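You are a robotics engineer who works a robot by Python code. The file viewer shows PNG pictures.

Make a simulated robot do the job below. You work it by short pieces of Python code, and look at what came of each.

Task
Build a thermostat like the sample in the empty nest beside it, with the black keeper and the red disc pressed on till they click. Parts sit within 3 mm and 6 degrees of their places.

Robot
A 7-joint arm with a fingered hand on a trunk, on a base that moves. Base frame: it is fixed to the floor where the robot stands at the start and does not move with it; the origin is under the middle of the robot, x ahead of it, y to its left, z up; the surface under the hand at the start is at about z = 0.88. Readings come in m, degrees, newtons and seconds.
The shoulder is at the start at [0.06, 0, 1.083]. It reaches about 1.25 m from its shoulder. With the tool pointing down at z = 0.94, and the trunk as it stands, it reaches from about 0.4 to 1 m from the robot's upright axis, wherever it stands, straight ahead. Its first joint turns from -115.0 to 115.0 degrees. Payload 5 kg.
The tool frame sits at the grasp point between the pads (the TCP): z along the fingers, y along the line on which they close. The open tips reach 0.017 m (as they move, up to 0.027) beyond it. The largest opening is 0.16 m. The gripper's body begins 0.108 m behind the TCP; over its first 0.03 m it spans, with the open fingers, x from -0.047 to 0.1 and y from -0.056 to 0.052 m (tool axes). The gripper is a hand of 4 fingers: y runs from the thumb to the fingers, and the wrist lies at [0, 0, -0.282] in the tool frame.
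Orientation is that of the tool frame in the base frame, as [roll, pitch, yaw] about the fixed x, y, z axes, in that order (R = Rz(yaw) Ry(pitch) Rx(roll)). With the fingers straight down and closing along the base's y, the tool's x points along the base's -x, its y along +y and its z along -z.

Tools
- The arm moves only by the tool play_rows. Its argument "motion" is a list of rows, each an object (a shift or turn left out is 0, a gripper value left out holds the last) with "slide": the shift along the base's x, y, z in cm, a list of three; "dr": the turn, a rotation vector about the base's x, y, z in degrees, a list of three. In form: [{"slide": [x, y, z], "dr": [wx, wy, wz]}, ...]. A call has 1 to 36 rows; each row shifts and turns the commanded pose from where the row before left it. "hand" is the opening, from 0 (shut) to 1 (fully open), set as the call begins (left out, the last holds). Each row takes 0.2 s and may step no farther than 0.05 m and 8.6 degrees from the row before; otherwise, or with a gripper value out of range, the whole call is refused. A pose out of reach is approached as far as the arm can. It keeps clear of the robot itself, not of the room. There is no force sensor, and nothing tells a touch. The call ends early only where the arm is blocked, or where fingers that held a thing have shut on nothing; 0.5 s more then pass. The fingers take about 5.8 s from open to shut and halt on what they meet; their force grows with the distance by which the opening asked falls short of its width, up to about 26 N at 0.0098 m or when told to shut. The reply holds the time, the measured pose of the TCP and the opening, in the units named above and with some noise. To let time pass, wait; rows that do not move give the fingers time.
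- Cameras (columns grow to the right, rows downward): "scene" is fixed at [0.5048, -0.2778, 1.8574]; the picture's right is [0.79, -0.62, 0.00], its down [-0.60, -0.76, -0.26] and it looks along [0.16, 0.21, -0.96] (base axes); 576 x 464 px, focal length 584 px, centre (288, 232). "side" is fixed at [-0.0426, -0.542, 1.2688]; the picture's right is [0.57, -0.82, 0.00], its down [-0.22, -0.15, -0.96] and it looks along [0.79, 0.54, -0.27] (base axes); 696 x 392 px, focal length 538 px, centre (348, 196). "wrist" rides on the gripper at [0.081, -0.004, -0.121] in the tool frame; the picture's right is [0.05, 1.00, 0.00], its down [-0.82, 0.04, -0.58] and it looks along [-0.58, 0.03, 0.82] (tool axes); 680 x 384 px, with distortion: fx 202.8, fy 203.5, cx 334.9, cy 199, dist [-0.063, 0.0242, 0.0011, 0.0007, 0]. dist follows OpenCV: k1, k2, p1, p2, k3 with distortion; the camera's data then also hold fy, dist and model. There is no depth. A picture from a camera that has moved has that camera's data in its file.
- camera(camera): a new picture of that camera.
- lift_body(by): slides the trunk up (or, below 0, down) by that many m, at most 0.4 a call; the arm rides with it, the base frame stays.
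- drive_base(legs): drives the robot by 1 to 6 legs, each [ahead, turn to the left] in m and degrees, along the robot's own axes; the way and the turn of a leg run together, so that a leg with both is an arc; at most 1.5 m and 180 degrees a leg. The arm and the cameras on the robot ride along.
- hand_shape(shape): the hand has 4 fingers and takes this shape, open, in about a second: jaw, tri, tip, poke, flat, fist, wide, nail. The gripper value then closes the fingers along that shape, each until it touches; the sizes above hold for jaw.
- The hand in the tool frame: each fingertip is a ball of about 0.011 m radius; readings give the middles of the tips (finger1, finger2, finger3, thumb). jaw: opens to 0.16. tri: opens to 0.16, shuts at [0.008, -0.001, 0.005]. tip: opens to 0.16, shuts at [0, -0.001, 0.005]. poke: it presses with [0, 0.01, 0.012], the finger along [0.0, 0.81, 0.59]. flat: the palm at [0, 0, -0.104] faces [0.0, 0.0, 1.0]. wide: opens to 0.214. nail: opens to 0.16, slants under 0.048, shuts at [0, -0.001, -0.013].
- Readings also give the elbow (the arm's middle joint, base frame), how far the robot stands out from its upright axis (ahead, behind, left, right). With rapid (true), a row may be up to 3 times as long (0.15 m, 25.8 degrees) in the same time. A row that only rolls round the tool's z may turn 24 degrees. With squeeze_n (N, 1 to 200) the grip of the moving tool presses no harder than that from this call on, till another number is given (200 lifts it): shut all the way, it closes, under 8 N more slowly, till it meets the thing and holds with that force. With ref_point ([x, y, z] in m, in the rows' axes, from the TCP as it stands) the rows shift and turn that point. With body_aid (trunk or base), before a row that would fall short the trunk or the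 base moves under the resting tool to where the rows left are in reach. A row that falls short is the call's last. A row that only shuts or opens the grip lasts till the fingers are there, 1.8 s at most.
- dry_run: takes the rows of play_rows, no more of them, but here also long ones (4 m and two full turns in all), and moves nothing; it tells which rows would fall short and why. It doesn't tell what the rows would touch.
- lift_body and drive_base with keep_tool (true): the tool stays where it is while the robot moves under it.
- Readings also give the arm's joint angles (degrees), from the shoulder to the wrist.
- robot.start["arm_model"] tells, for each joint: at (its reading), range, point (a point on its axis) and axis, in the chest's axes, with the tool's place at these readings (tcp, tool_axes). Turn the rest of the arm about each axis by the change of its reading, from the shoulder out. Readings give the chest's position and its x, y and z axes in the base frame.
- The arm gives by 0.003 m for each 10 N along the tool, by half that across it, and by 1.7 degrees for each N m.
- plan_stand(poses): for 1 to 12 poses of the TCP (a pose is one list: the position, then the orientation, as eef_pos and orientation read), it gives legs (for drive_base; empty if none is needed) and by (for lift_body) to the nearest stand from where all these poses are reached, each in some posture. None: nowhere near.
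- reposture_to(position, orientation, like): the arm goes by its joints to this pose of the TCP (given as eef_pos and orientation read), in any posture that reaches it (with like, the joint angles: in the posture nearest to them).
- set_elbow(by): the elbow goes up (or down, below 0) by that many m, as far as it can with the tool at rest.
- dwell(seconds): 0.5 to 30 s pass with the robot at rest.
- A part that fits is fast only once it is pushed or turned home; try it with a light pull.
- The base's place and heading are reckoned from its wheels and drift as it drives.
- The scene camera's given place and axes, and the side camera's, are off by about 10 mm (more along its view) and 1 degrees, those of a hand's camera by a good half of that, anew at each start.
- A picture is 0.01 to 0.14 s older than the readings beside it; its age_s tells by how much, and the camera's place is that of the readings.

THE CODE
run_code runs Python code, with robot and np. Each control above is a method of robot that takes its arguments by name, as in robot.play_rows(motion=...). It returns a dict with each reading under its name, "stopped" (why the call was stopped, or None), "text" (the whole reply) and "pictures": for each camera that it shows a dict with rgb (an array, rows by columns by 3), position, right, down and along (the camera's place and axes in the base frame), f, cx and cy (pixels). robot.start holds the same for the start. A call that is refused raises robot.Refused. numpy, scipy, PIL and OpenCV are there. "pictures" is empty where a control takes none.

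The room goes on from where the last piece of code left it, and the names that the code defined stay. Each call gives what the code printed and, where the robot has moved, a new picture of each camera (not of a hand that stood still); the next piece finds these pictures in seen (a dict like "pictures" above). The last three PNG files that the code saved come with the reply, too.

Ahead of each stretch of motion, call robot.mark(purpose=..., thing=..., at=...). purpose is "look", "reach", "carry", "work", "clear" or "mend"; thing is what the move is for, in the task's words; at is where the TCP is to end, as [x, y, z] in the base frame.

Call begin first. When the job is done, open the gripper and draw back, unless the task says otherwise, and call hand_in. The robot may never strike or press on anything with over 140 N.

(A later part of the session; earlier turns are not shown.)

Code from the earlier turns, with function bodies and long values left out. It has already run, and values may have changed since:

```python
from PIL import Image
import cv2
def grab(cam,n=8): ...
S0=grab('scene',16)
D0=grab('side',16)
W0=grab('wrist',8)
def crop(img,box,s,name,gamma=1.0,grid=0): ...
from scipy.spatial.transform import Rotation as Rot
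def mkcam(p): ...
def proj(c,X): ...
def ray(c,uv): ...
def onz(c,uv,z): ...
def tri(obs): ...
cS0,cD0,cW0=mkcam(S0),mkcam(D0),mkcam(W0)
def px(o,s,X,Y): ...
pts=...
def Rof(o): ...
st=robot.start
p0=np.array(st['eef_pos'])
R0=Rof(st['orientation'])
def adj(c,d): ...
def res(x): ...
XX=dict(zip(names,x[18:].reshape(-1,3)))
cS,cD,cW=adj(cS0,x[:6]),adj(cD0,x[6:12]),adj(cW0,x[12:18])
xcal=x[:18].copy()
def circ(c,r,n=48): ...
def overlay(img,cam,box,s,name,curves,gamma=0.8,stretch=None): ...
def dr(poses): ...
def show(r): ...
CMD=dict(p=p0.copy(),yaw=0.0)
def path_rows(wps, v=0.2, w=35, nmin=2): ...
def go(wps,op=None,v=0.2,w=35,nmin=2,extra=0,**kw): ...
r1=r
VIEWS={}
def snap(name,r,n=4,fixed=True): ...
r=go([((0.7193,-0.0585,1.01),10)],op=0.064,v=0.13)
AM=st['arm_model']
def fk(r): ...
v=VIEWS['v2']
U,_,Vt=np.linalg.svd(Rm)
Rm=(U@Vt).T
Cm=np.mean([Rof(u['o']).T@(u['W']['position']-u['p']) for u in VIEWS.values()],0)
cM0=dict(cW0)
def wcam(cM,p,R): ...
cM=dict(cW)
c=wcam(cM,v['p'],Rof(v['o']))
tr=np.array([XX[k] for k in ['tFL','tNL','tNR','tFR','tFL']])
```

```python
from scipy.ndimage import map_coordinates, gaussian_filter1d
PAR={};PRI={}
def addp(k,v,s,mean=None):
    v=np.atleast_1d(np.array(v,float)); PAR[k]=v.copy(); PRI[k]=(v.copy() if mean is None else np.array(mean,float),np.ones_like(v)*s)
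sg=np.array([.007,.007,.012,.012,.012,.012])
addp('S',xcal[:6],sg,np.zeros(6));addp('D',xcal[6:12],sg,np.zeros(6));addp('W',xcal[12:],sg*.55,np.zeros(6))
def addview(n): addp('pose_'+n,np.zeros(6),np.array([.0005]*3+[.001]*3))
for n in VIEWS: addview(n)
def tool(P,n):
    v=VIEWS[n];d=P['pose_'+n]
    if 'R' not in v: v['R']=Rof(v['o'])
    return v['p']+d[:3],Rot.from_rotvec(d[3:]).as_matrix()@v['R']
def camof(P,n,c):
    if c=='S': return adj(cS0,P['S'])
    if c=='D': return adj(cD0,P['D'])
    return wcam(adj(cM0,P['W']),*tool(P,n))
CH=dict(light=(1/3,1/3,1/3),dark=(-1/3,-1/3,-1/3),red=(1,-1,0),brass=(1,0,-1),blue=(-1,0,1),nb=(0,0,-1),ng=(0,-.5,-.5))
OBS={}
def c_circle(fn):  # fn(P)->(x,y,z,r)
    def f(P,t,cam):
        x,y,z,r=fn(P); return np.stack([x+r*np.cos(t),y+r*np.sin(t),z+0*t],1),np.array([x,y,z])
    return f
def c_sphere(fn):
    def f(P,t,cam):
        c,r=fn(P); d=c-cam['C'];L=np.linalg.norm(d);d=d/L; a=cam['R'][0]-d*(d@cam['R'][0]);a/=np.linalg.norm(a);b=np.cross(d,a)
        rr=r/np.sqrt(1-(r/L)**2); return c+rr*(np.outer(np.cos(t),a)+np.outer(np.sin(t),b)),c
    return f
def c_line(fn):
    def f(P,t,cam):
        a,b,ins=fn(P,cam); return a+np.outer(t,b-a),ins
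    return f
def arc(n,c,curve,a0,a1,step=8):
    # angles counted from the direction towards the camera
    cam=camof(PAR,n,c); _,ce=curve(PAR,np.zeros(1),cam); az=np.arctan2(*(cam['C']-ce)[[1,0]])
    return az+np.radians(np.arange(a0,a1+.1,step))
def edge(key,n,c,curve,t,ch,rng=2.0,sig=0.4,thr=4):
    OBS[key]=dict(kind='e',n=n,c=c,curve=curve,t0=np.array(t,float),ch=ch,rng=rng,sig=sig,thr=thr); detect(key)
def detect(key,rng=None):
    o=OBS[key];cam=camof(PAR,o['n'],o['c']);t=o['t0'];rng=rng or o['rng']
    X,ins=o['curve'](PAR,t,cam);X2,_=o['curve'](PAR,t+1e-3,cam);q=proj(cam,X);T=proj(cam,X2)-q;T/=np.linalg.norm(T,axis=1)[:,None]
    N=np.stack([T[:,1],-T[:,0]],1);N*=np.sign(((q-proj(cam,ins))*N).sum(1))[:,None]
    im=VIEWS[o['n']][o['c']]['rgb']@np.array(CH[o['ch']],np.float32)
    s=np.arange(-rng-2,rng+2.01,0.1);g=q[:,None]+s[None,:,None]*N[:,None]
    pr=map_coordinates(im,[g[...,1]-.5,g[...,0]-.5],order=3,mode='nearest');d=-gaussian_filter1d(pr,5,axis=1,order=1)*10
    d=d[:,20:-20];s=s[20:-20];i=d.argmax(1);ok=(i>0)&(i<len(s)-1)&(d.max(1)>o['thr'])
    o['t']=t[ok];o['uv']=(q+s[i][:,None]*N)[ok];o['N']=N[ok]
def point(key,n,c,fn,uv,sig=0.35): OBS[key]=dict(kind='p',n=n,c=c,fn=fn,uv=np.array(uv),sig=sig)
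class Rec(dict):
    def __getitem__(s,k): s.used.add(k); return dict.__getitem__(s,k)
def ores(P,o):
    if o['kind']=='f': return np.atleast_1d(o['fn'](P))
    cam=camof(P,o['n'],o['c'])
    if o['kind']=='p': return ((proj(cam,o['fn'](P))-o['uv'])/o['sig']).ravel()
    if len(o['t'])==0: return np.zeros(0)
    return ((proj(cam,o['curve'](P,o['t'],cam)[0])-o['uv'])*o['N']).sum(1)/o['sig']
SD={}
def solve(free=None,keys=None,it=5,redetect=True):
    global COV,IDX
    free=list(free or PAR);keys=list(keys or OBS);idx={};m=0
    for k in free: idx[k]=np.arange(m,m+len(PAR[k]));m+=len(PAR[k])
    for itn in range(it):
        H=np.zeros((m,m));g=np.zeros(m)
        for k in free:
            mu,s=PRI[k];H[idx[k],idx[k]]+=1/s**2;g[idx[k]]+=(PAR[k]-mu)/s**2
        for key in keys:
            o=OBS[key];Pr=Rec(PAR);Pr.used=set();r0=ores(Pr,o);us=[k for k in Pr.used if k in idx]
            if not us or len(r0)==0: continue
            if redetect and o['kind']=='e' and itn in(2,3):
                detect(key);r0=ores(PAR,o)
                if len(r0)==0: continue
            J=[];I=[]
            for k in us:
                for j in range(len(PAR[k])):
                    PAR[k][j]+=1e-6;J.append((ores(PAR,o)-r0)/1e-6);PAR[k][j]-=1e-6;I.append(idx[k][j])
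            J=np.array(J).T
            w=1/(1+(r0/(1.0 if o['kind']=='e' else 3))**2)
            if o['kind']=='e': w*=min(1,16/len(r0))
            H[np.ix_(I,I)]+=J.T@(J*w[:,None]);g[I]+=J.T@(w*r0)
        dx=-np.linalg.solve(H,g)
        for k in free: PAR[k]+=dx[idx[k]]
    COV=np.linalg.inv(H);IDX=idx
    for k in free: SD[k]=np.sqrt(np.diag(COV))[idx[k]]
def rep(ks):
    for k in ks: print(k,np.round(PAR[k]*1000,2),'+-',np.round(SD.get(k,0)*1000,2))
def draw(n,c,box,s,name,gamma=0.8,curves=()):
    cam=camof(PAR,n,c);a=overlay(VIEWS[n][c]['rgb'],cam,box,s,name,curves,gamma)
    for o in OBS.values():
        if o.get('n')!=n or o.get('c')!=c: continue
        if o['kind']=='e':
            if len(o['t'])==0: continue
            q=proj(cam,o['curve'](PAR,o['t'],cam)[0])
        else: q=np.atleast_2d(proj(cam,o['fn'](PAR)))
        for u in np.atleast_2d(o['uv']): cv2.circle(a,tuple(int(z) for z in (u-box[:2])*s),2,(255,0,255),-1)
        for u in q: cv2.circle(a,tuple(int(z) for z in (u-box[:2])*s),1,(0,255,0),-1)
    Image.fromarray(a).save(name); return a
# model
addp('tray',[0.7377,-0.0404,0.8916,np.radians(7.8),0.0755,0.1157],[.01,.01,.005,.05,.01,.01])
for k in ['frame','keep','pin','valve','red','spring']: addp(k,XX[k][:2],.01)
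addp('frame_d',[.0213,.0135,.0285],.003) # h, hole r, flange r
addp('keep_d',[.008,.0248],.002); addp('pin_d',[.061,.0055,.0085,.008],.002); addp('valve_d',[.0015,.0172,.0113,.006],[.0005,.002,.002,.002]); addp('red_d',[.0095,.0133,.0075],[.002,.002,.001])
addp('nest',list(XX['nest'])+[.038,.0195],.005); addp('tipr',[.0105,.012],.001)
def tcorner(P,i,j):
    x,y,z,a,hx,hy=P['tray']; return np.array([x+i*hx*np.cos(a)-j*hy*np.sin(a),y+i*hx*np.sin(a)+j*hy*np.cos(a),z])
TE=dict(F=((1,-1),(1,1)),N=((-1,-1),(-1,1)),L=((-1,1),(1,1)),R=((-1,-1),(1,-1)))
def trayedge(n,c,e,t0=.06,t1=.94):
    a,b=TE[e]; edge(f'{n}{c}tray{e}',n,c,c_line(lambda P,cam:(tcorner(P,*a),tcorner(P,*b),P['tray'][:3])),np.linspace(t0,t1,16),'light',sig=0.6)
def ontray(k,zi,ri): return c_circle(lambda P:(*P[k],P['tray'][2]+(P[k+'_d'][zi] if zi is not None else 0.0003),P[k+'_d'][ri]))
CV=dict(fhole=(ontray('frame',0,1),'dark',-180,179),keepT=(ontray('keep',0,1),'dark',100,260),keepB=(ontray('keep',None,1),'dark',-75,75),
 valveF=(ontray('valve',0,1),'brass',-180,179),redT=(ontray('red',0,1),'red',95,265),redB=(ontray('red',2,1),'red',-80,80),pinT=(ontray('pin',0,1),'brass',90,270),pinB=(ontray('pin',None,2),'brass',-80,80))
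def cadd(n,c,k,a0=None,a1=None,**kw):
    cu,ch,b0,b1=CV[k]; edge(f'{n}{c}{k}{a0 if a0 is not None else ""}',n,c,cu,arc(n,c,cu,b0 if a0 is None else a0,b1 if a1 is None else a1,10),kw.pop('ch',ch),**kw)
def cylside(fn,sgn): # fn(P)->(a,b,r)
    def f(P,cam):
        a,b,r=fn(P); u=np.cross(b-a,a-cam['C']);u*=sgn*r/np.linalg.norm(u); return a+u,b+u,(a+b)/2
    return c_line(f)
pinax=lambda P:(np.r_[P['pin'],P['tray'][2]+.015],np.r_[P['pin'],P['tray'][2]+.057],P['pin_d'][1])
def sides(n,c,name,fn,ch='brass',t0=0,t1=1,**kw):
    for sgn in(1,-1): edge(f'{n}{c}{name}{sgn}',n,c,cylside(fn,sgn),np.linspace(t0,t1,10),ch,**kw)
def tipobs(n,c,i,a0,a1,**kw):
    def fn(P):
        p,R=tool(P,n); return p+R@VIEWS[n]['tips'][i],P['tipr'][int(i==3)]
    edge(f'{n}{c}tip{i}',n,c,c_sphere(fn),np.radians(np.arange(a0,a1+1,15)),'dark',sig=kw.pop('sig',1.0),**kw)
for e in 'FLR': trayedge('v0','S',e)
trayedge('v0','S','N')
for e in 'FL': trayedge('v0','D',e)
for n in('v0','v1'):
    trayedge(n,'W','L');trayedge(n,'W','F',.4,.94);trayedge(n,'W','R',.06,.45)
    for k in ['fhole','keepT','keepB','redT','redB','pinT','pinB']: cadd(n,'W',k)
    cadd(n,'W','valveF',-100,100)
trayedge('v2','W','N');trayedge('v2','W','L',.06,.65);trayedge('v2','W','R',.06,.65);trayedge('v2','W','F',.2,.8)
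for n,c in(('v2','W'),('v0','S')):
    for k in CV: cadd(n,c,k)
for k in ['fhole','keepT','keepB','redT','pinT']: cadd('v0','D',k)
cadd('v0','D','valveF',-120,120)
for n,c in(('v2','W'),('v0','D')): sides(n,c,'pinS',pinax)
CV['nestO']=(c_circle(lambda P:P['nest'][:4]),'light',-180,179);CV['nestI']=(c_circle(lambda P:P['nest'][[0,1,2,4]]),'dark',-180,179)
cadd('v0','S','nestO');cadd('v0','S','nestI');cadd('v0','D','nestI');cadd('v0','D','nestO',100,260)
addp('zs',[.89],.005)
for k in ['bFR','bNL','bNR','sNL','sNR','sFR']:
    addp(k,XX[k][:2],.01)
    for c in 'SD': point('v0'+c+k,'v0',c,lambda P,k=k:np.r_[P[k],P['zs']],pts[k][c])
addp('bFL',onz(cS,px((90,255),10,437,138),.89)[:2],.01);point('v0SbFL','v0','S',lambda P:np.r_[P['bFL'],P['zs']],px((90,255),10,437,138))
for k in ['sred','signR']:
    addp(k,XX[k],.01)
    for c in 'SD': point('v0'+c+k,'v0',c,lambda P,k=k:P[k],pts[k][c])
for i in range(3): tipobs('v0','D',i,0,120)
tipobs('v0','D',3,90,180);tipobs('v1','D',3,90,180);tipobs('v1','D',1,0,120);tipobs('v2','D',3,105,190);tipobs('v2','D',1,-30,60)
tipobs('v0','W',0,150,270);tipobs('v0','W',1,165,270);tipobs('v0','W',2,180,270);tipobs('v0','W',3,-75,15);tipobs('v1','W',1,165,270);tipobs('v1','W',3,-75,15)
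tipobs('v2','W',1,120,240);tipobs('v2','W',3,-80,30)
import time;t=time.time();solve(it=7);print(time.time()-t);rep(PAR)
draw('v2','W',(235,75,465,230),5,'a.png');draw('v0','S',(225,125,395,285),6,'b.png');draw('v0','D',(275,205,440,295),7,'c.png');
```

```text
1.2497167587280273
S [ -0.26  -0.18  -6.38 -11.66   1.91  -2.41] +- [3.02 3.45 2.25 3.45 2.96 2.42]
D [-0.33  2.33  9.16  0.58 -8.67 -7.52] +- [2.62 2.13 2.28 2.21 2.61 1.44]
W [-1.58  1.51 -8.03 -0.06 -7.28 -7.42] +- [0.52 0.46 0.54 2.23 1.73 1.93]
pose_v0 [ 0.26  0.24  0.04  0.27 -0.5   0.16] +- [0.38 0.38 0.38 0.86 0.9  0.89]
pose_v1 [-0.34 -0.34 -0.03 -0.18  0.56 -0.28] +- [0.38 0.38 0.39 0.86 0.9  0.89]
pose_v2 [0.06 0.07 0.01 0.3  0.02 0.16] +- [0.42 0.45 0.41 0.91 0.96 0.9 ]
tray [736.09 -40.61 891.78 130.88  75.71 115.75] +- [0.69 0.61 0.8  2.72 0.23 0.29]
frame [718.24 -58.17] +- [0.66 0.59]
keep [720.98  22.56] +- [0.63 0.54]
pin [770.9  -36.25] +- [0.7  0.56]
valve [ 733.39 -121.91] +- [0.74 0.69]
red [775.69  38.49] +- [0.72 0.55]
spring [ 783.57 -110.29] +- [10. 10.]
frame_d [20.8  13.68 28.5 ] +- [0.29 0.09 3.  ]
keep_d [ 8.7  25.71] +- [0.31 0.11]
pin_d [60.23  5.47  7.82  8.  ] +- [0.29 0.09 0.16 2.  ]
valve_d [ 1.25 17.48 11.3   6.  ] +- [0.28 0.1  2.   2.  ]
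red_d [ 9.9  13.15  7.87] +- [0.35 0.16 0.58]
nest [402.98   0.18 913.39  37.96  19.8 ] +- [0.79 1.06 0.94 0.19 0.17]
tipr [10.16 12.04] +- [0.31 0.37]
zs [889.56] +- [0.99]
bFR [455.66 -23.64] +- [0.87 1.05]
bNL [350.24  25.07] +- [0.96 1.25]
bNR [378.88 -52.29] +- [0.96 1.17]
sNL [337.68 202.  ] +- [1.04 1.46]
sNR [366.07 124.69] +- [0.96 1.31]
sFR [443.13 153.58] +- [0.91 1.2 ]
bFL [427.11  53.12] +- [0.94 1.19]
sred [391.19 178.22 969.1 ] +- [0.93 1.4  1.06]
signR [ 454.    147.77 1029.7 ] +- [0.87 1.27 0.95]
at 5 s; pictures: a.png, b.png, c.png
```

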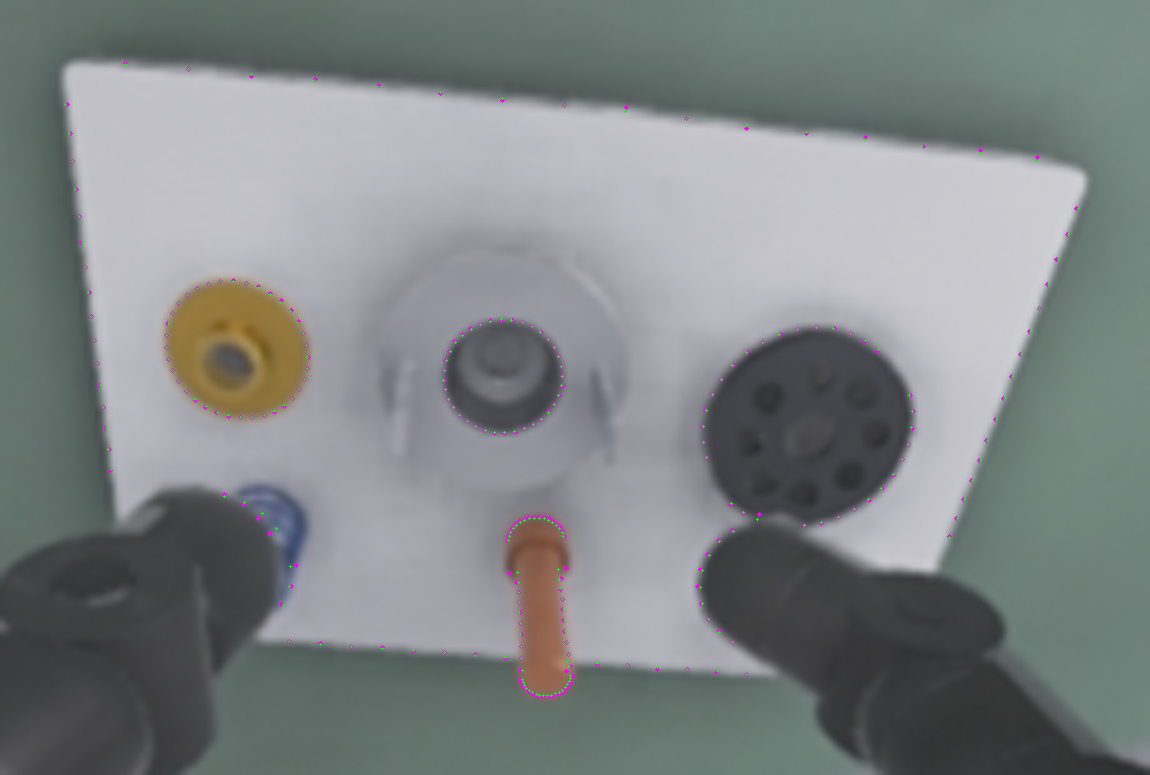

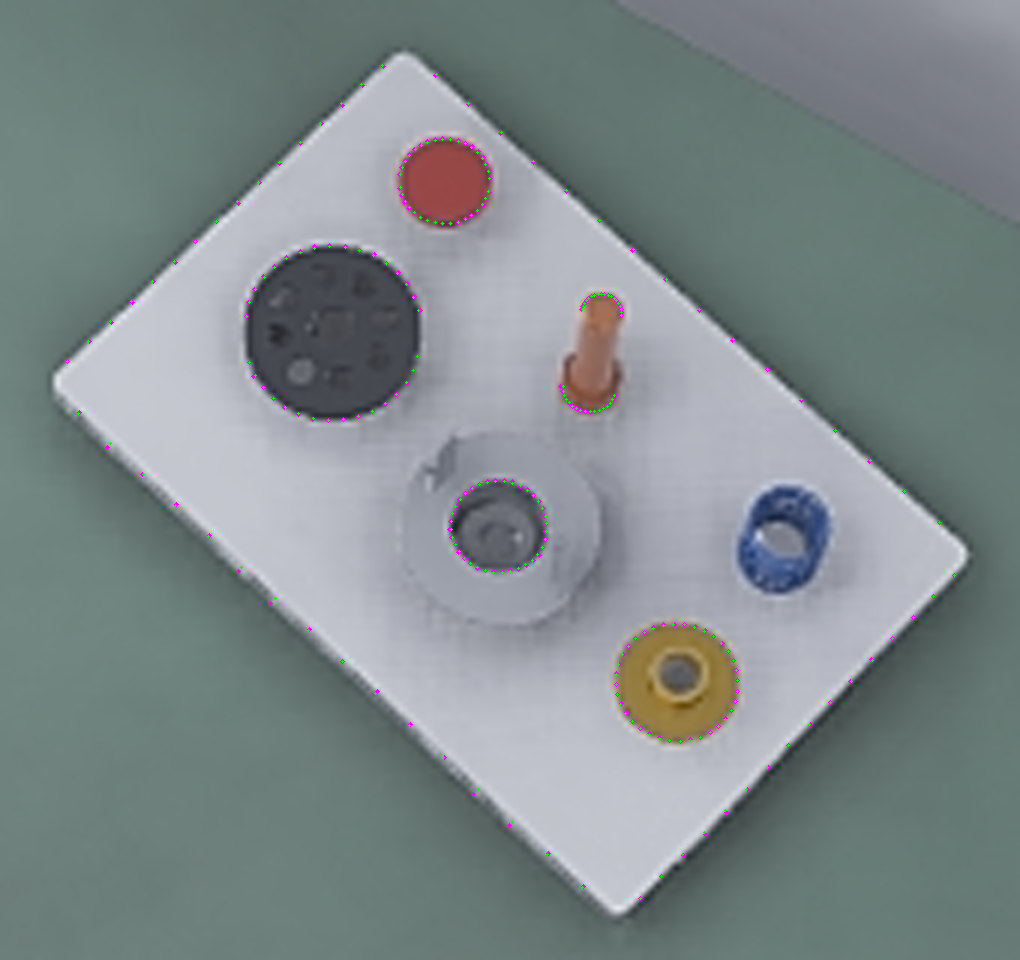

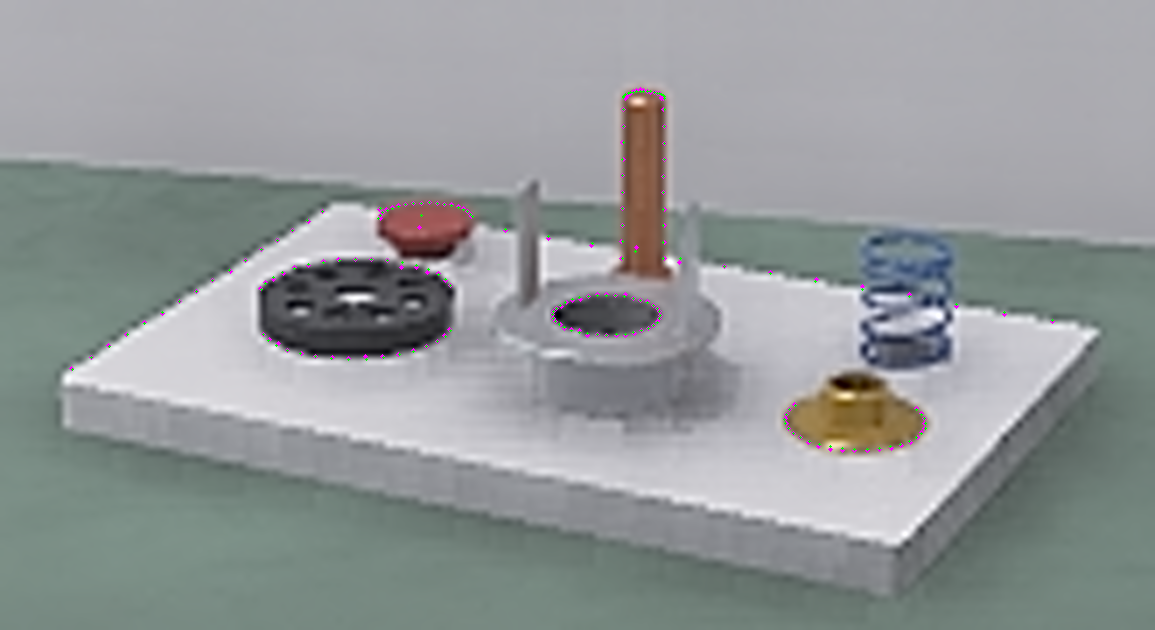

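```python
def posts(c,z0,ang,h=.028,ri=.0205,ro=.0235,w=.004):
    out=[]
    for s in(1,-1):
        u=s*np.array([np.cos(np.radians(ang)),np.sin(np.radians(ang)),0]);t=np.array([-u[1],u[0],0]);b=np.r_[c[:2],z0]
        q=np.array([b+u*ri-t*w,b+u*ri+t*w,b+u*ro+t*w,b+u*ro-t*w,b+u*ri-t*w]); out+=[q,q+[0,0,h]]
    return out
zf=PAR['tray'][2]+PAR['frame_d'][0]
cv=posts(PAR['frame'],zf,99)+[circ(np.r_[PAR['frame'],zf],.029)]
a=overlay(VIEWS['v2']['W']['rgb'],camof(PAR,'v2','W'),(305,120,365,180),11,'a.png',cv,1,(60,170))
b=overlay(D0['rgb'],camof(PAR,'v0','D'),(332,215,392,275),11,'a.png',cv,1,(40,220))
Image.fromarray(np.hstack([a,b])).save('a.png')
sc=(PAR['sNL']+PAR['sFR'])/2;print(sc,(PAR['bNL']+PAR['bFR'])/2,np.degrees(np.arctan2(*(PAR['bFR']+PAR['bFL']-PAR['bNR']-PAR['bNL'])[::-1])))
cv=posts(sc,.9153,110.3)+[circ(np.r_[sc,.9153],.029),circ(np.r_[sc,.952],.0257),circ(np.r_[sc,.9433],.0257),circ(np.r_[sc,.9691],.0133)]
overlay(D0['rgb'],camof(PAR,'v0','D'),(80,235,155,320),12,'b.png',cv,.7);
```

```text
[0.3904 0.1778] [0.4029 0.0007] 20.255522346484824
at 5 s; pictures: a.png, b.png
```

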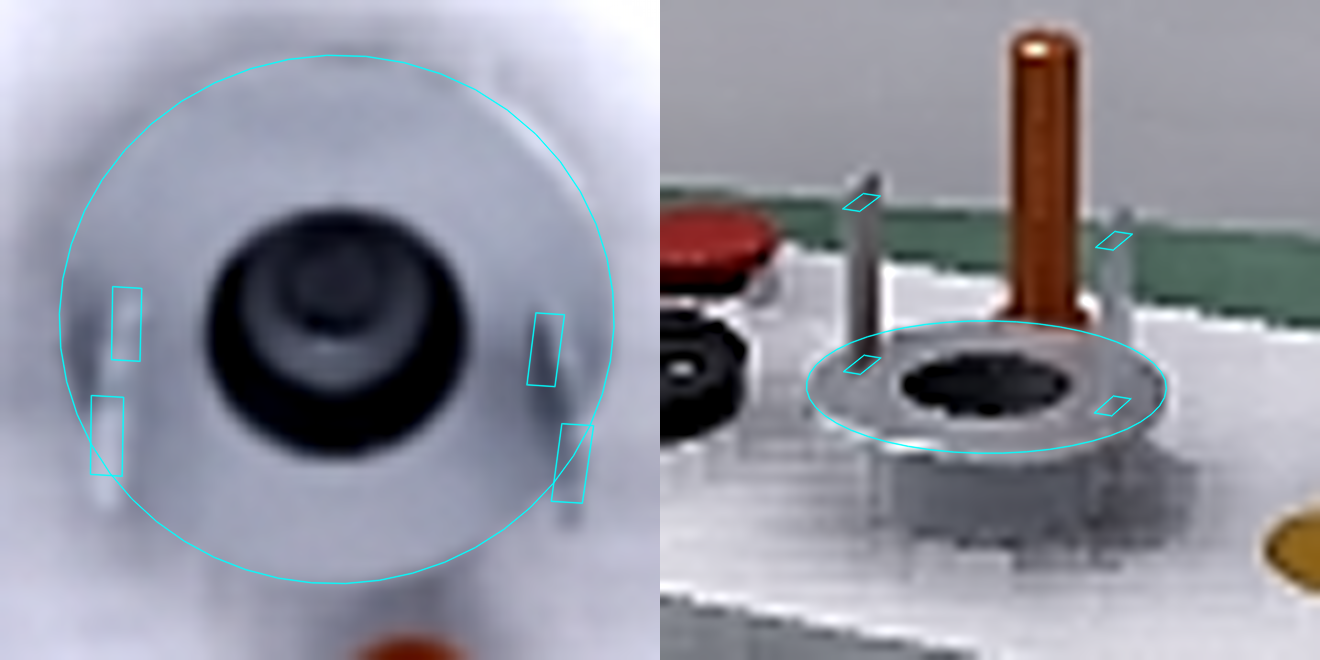

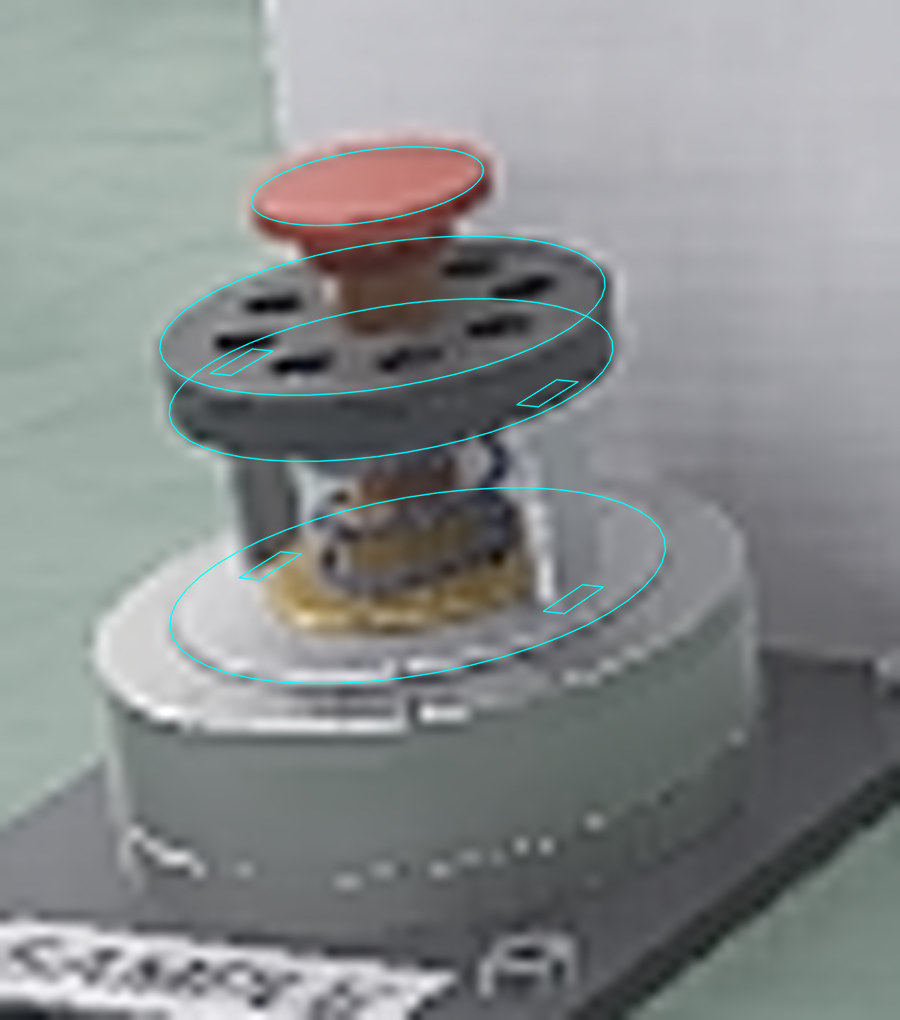

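```python
def ty(yaw): return np.array([-np.sin(np.radians(yaw)),np.cos(np.radians(yaw)),0])
CMD['p']=np.array([0.7165,-0.0600,1.0078])
tg=np.r_[PAR['frame'],0.938]+0.0007*ty(7.5)
r=go([(tg,7.5)],op=0.058,v=0.08)
v=snap('v3',r);addview('v3');print(fk(r)[0])
for k in ['fhole','pinT','pinB']: cadd('v3','W',k,rng=4)
sides('v3','W','pinS',pinax,rng=4);trayedge('v3','W','N');trayedge('v3','W','F',.35,.65)
solve(it=7);rep(['pose_v3','frame','W','tray','frame_d'])
draw('v3','W',(265,120,425,280),6,'a.png',curves=posts(PAR['frame'],zf,97.5,h=.031,w=.005)+list(v['p']+v['tips']@v['R'].T))
crop(v['W']['rgb'],(300,150,390,270),9,'b.png',.7);
```

```text
t 6.7 stop None pos [0.7196, -0.057, 0.94] ori [-180.0, -0.4, -172.5] open 0.0589 tips [[0.0308, 0.1205, -0.0108], [-0.0008, 0.0394, 0.0061], [-0.0296, 0.121, -0.0101], [-0.0003, -0.0424, 0.0037]] cmd [ 0.7181 -0.0575  0.938 ] 7.5
[ 0.7207 -0.0559  0.9393]
pose_v3 [ 0.37  0.4  -0.46  0.09 -0.44 -0.31] +- [0.36 0.35 0.37 0.96 0.96 0.94]
frame [717.95 -58.4 ] +- [0.53 0.49]
W [-1.17  1.51 -7.86 -0.25 -5.44 -7.67] +- [0.49 0.43 0.53 1.99 1.54 1.88]
tray [735.69 -40.99 892.09 131.38  75.69 115.7 ] +- [0.55 0.51 0.7  2.6  0.2  0.25]
frame_d [20.88 13.7  28.5 ] +- [0.28 0.07 3.  ]
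at 7 s; pictures: scene, wrist, side, a.png, b.png
```

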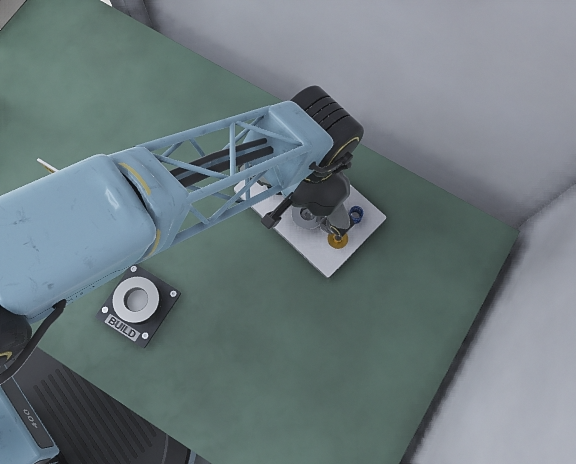

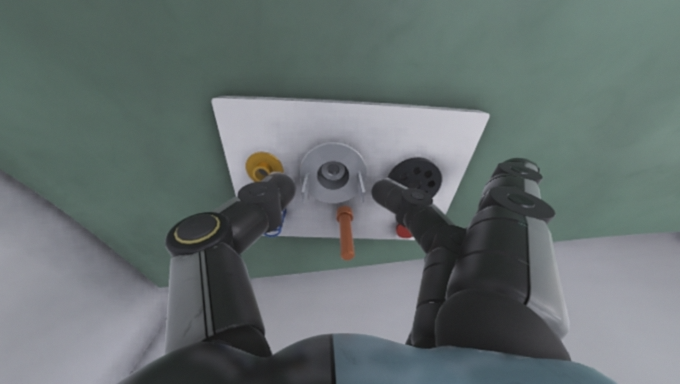

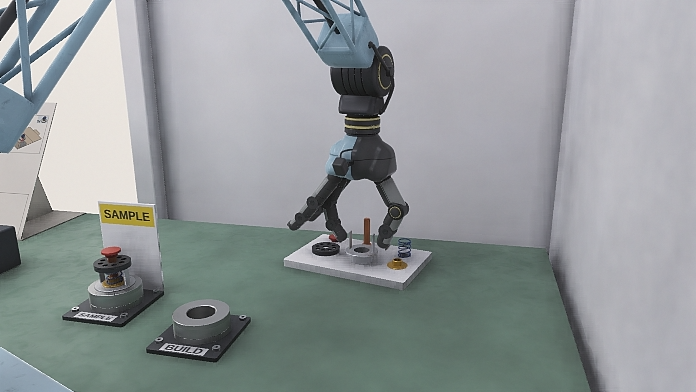

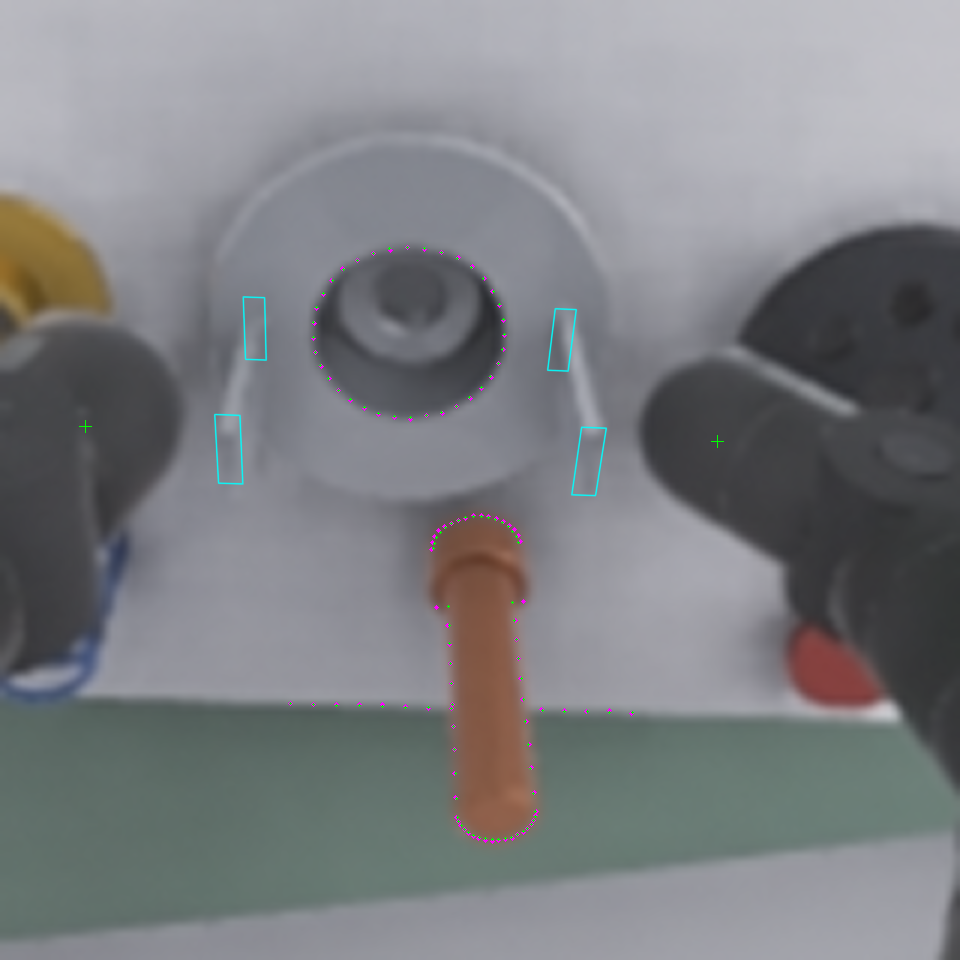

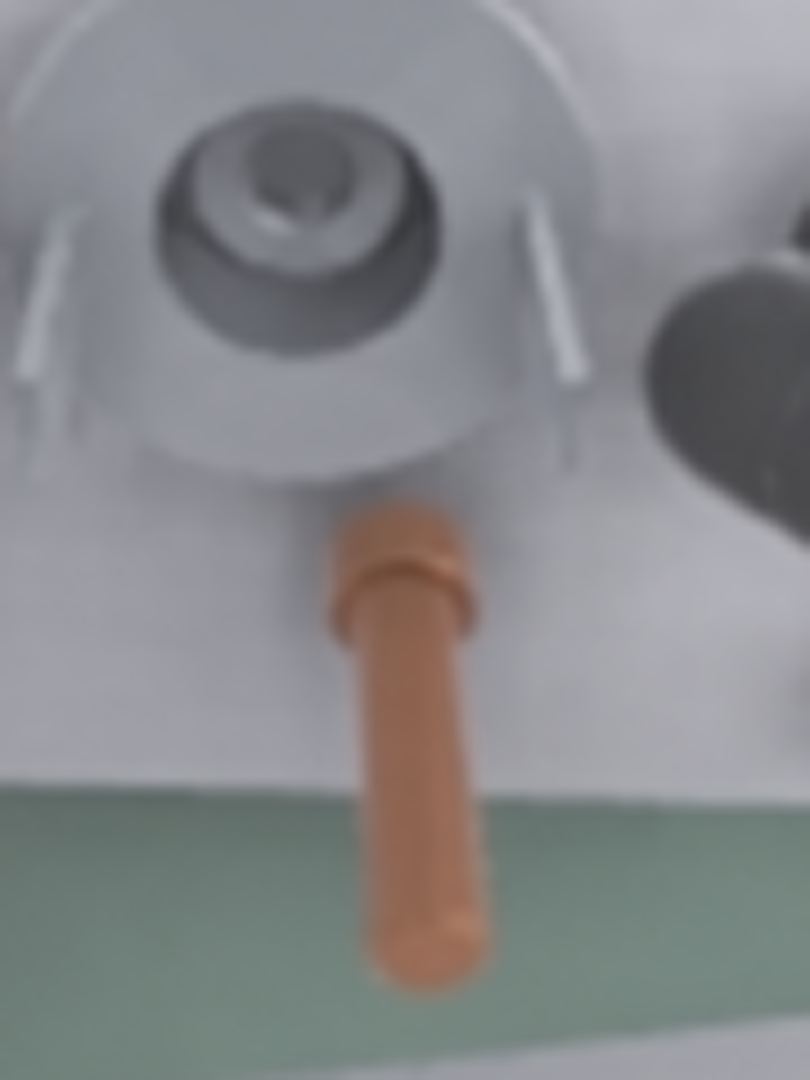

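```python
CMD['p']=CMD['p']+np.array([0.0028,0.0015,0.0022])
r=go([(CMD['p']+[-0.0021,-0.0011,-0.0015],7.5)],v=0.05)
err=np.array(r['eef_pos'])-[0.7179,-0.0577,0.938];print(err)
def grip(op,n=1,**kw):
    r=robot.play_rows(motion=[dict(slide=[0,0,0])]*n,hand=float(op/0.16),**kw);show(r);return r
if np.abs(err[:2]).max()<0.0017:
    r=grip(0.036,squeeze_n=12)
v=snap('v4',r);addview('v4');print(fk(r)[0])
for k in ['pinT','pinB']: cadd('v4','W',k,rng=4)
sides('v4','W','pinS',pinax,rng=4);trayedge('v4','W','N');trayedge('v4','W','F',.35,.65)
for n in('v3','v4'):
    trayedge(n,'W','L',.06,.6);trayedge(n,'W','R',.06,.5);cadd(n,'W','keepB',-50,75);cadd(n,'W','valveF',-90,60)
solve(it=7);rep(['pose_v3','pose_v4','frame','W','tray','frame_d'])
draw('v4','W',(225,90,465,280),5,'a.png',curves=posts(PAR['frame'],zf,97.5,h=.031,w=.005)+[circ(np.r_[PAR['frame'],PAR['tray'][2]+PAR['frame_d'][0]],.0137)]+list(v['p']+v['tips']@v['R'].T));
```

```text
t 7.5 stop None pos [0.7185, -0.0583, 0.9394] ori [-180.0, -0.4, -172.4] open 0.0589 tips [[0.0308, 0.1205, -0.0108], [-0.0008, 0.0394, 0.0061], [-0.0296, 0.121, -0.0101], [-0.0003, -0.0424, 0.0037]] cmd [ 0.7188 -0.0571  0.9387] 7.5
[ 0.0006 -0.0006  0.0014]
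t 8.8 stop None pos [0.7185, -0.0583, 0.9392] ori [-180.0, -0.4, -172.4] open 0.0415 tips [[0.0303, 0.1082, -0.0014], [0.0, 0.0303, 0.006], [-0.0297, 0.1087, -0.0024], [-0.0002, -0.0329, 0.0041]] cmd [ 0.7188 -0.0571  0.9387] 7.5
[ 0.7191 -0.0576  0.9374]
pose_v3 [ 0.28  0.4   0.23 -0.27 -0.15  0.67] +- [0.29 0.28 0.3  0.83 0.93 0.84]
pose_v4 [-0.1  -0.09 -1.05 -0.19 -0.14  0.04] +- [0.3  0.29 0.3  0.84 0.94 0.85]
frame [718.   -58.34] +- [0.47 0.46]
W [-1.25  1.55 -7.71 -0.45 -5.74 -6.83] +- [0.47 0.39 0.52 1.73 1.39 1.8 ]
tray [735.62 -40.89 892.46 131.76  75.72 115.49] +- [0.48 0.47 0.64 2.36 0.18 0.23]
frame_d [20.87 13.69 28.5 ] +- [0.28 0.07 3.  ]
at 9 s; pictures: scene, wrist, side, a.png
```

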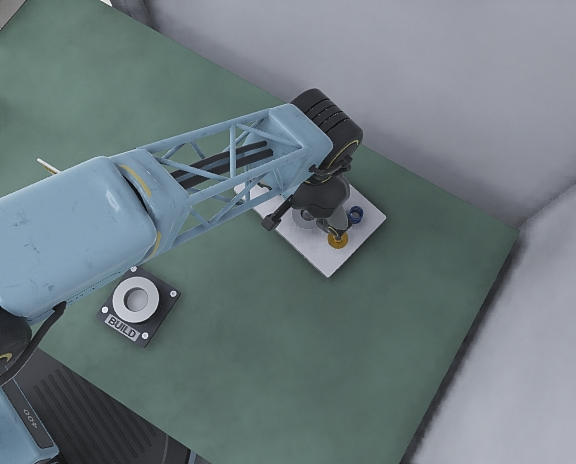

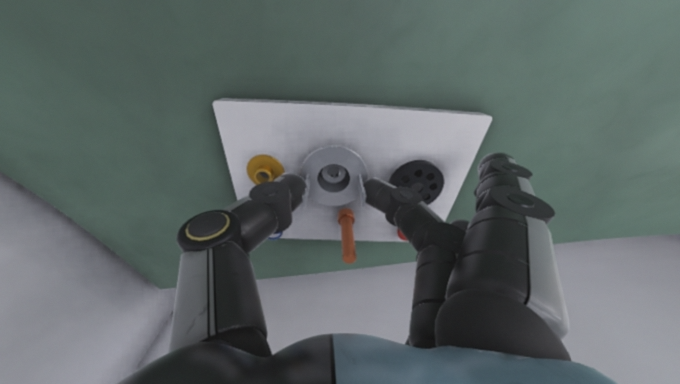

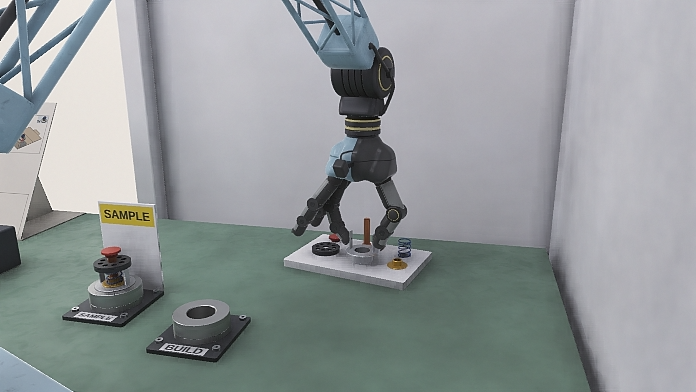

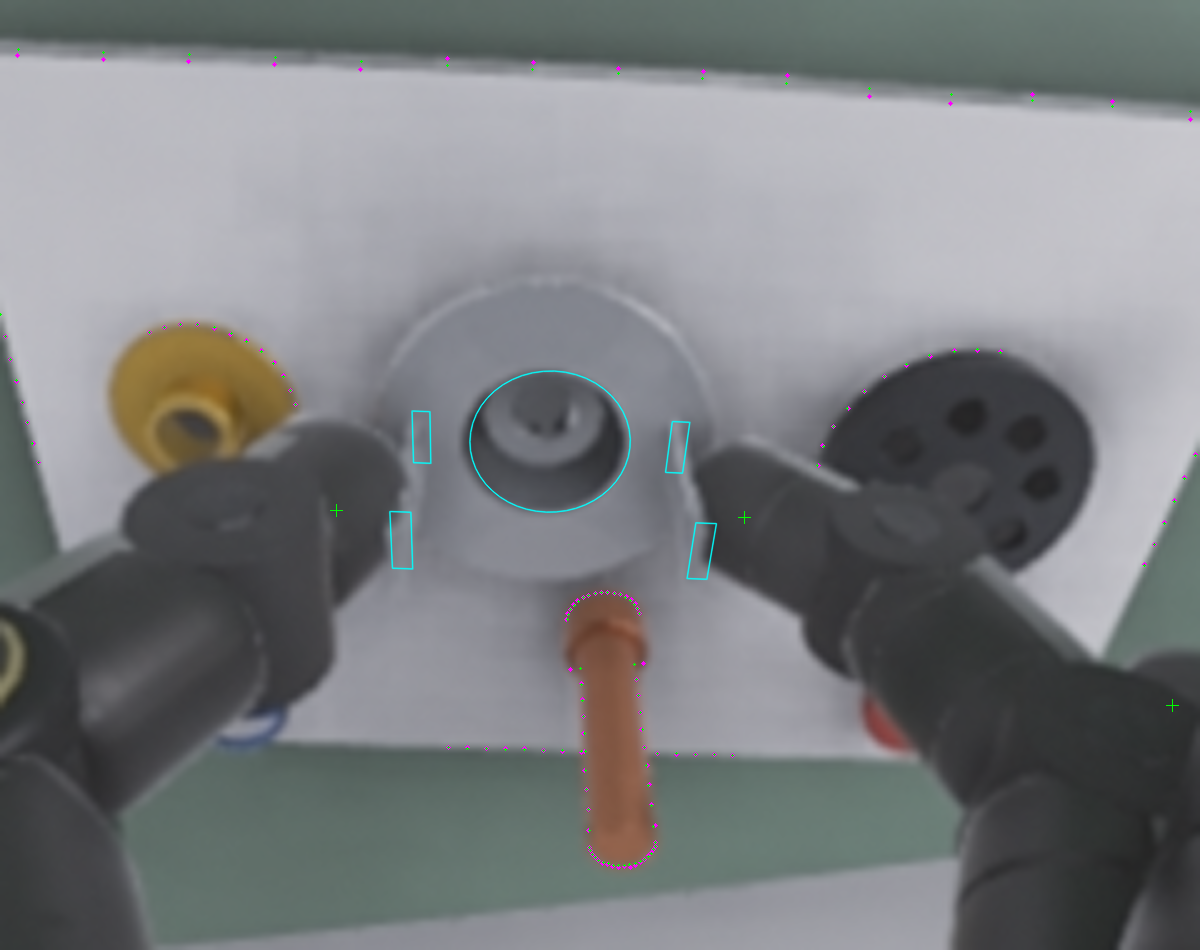

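```python
for n in('v2','v3','v4'): OBS.pop(n+'WtrayN')
OBS.pop('v0StrayN')
robot.mark(purpose='carry',thing='grey frame of the thermostat',at=[0.403,0.001,0.941])
c=CMD['p'].copy()
r=go([(c+[0,0,0.035],7.5),((0.68,-0.056,0.99),9),((0.47,-0.03,0.995),19),((0.403,0.001,0.985),20.3)],v=0.13,extra=1)
v=snap('v5',r);addview('v5');print(fk(r)[0],r['joint angles'],r['chest position'])
N=PAR['nest']
draw('v5','W',(225,60,525,260),4,'a.png',curves=[circ(N[:3],N[3]),circ(N[:3],N[4])]+[np.r_[PAR[k],PAR['zs']] for k in ['bFR','bNL','bNR','bFL','sNL','sNR','sFR']]+[PAR['sred']]);
crop(v['D']['rgb'],(80,190,270,370),6,'b.png',.8);
```

```text
t 10.7 stop stopped in row 7: the held thing left the tool; the commanded pose is now the measured one pos [0.617, -0.0489, 0.9894] ori [179.8, 0.0, -168.0] open 0.0363 tips [[0.0303, 0.1217, -0.0129], [0.0002, 0.028, 0.0059], [-0.0299, 0.1227, -0.0134], [0.0002, -0.0301, 0.0041]] cmd [0.403 0.001 0.985] 20.3
[ 0.6174 -0.0491  0.99  ] [24.7, 17.3, 22.9, 114.5, -8.5, 49.7, -99.2] [0.0011, 0.0001, 1.0718]
at 11 s; pictures: scene, wrist, side, a.png, b.png
```

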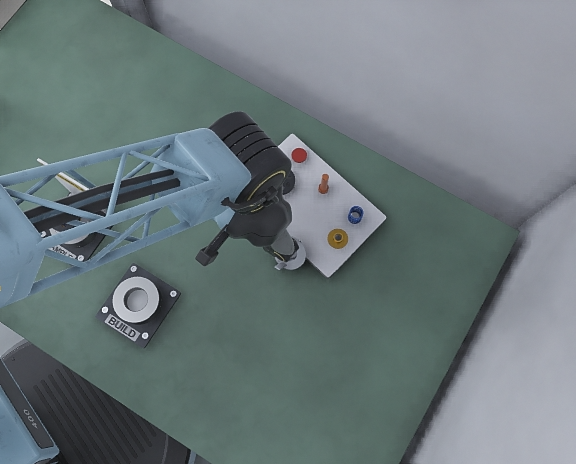

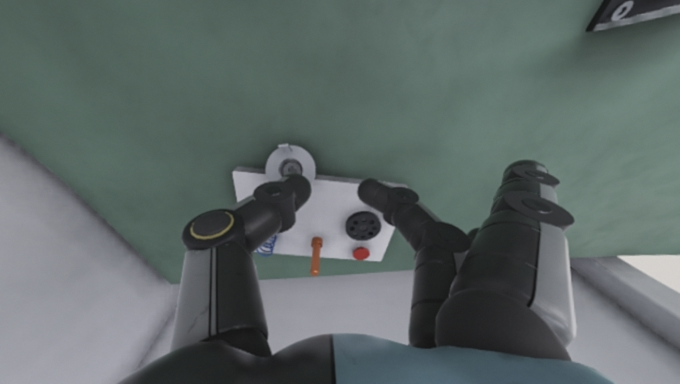

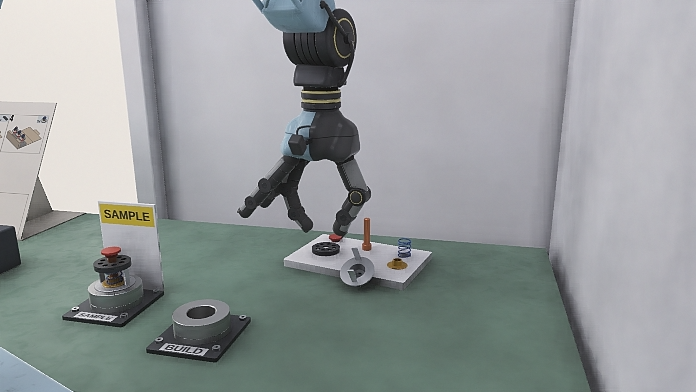

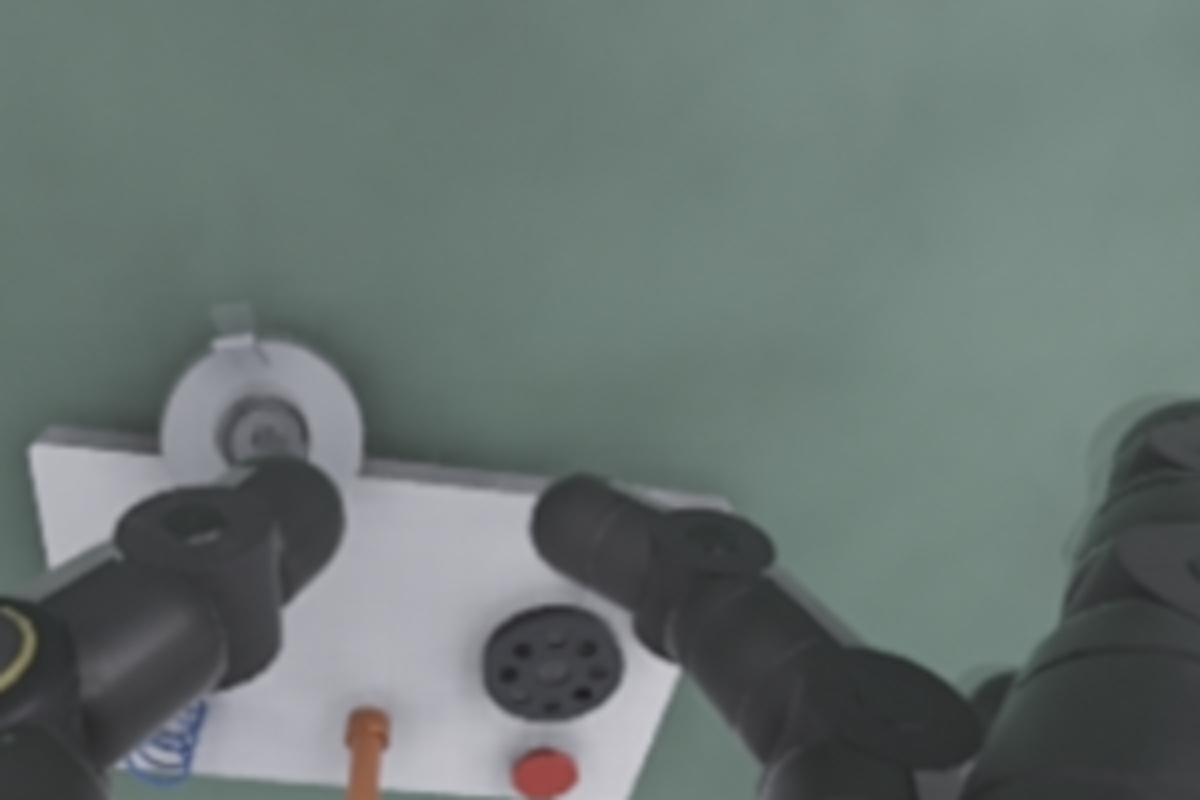

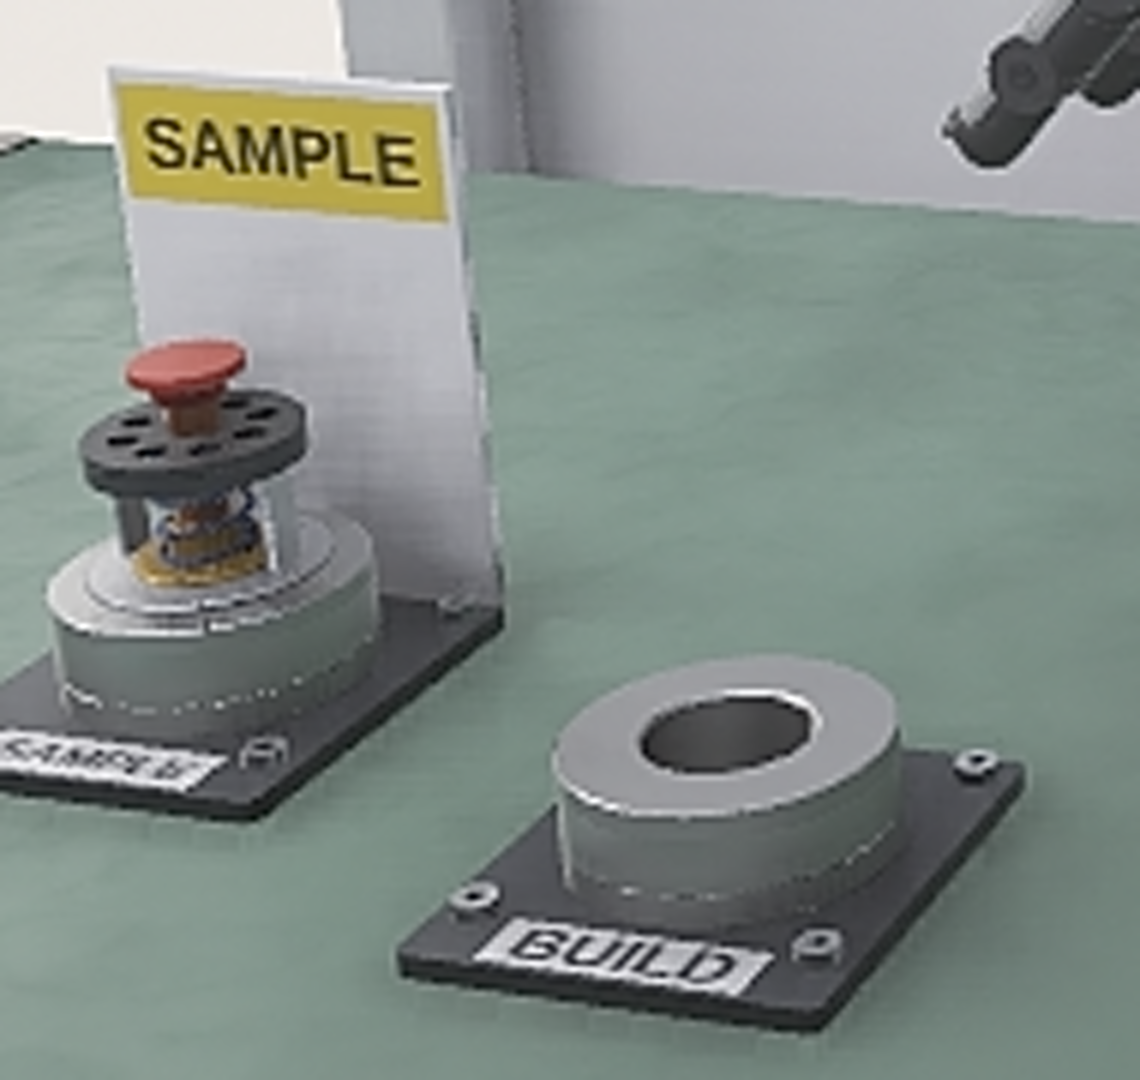

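```python
CMD['p']=np.array([0.617,-0.0489,0.9894]);CMD['yaw']=12.0
print(r['text'])
v=snap('v5',r,8)
crop(v['D']['rgb'],(325,235,395,300),15,'a.png',.8)
crop(v['W']['rgb'],(255,130,330,200),14,'b.png',.8)
crop(v['S']['rgb'],(255,225,325,290),15,'c.png',.8);
```

```text
time: 10.7
eef_pos: [0.617, -0.0489, 0.9894]
orientation: [179.8, 0.0, -168.0]
opening: 0.0363
shape: tip
fingertips: [[0.0303, 0.1217, -0.0129], [0.0002, 0.028, 0.0059], [-0.0299, 0.1227, -0.0134], [0.0002, -0.0301, 0.0041]]
joint angles: [24.7, 17.3, 22.9, 114.5, -8.5, 49.7, -99.2]
elbow: [0.2339, -0.0644, 1.5338]
joints allow a turn about the tool's z of: [290.0, -20.0]
trunk travel left (down, up): [-0.427, 0.563]
robot x, y, heading: [-0.0014, -0.0006, -0.1]
stands out: [0.671, 0.31, 0.35, 0.35]
chest position: [0.0011, 0.0001, 1.0718]
chest axes: [[1.0, 0.0, -0.0003], [0.0, 1.0, 0.0002], [0.0003, -0.0002, 1.0]]
stopped in row 7: the held thing left the tool; the commanded pose is now the measured one
at 11 s; pictures: a.png, b.png, c.png
```

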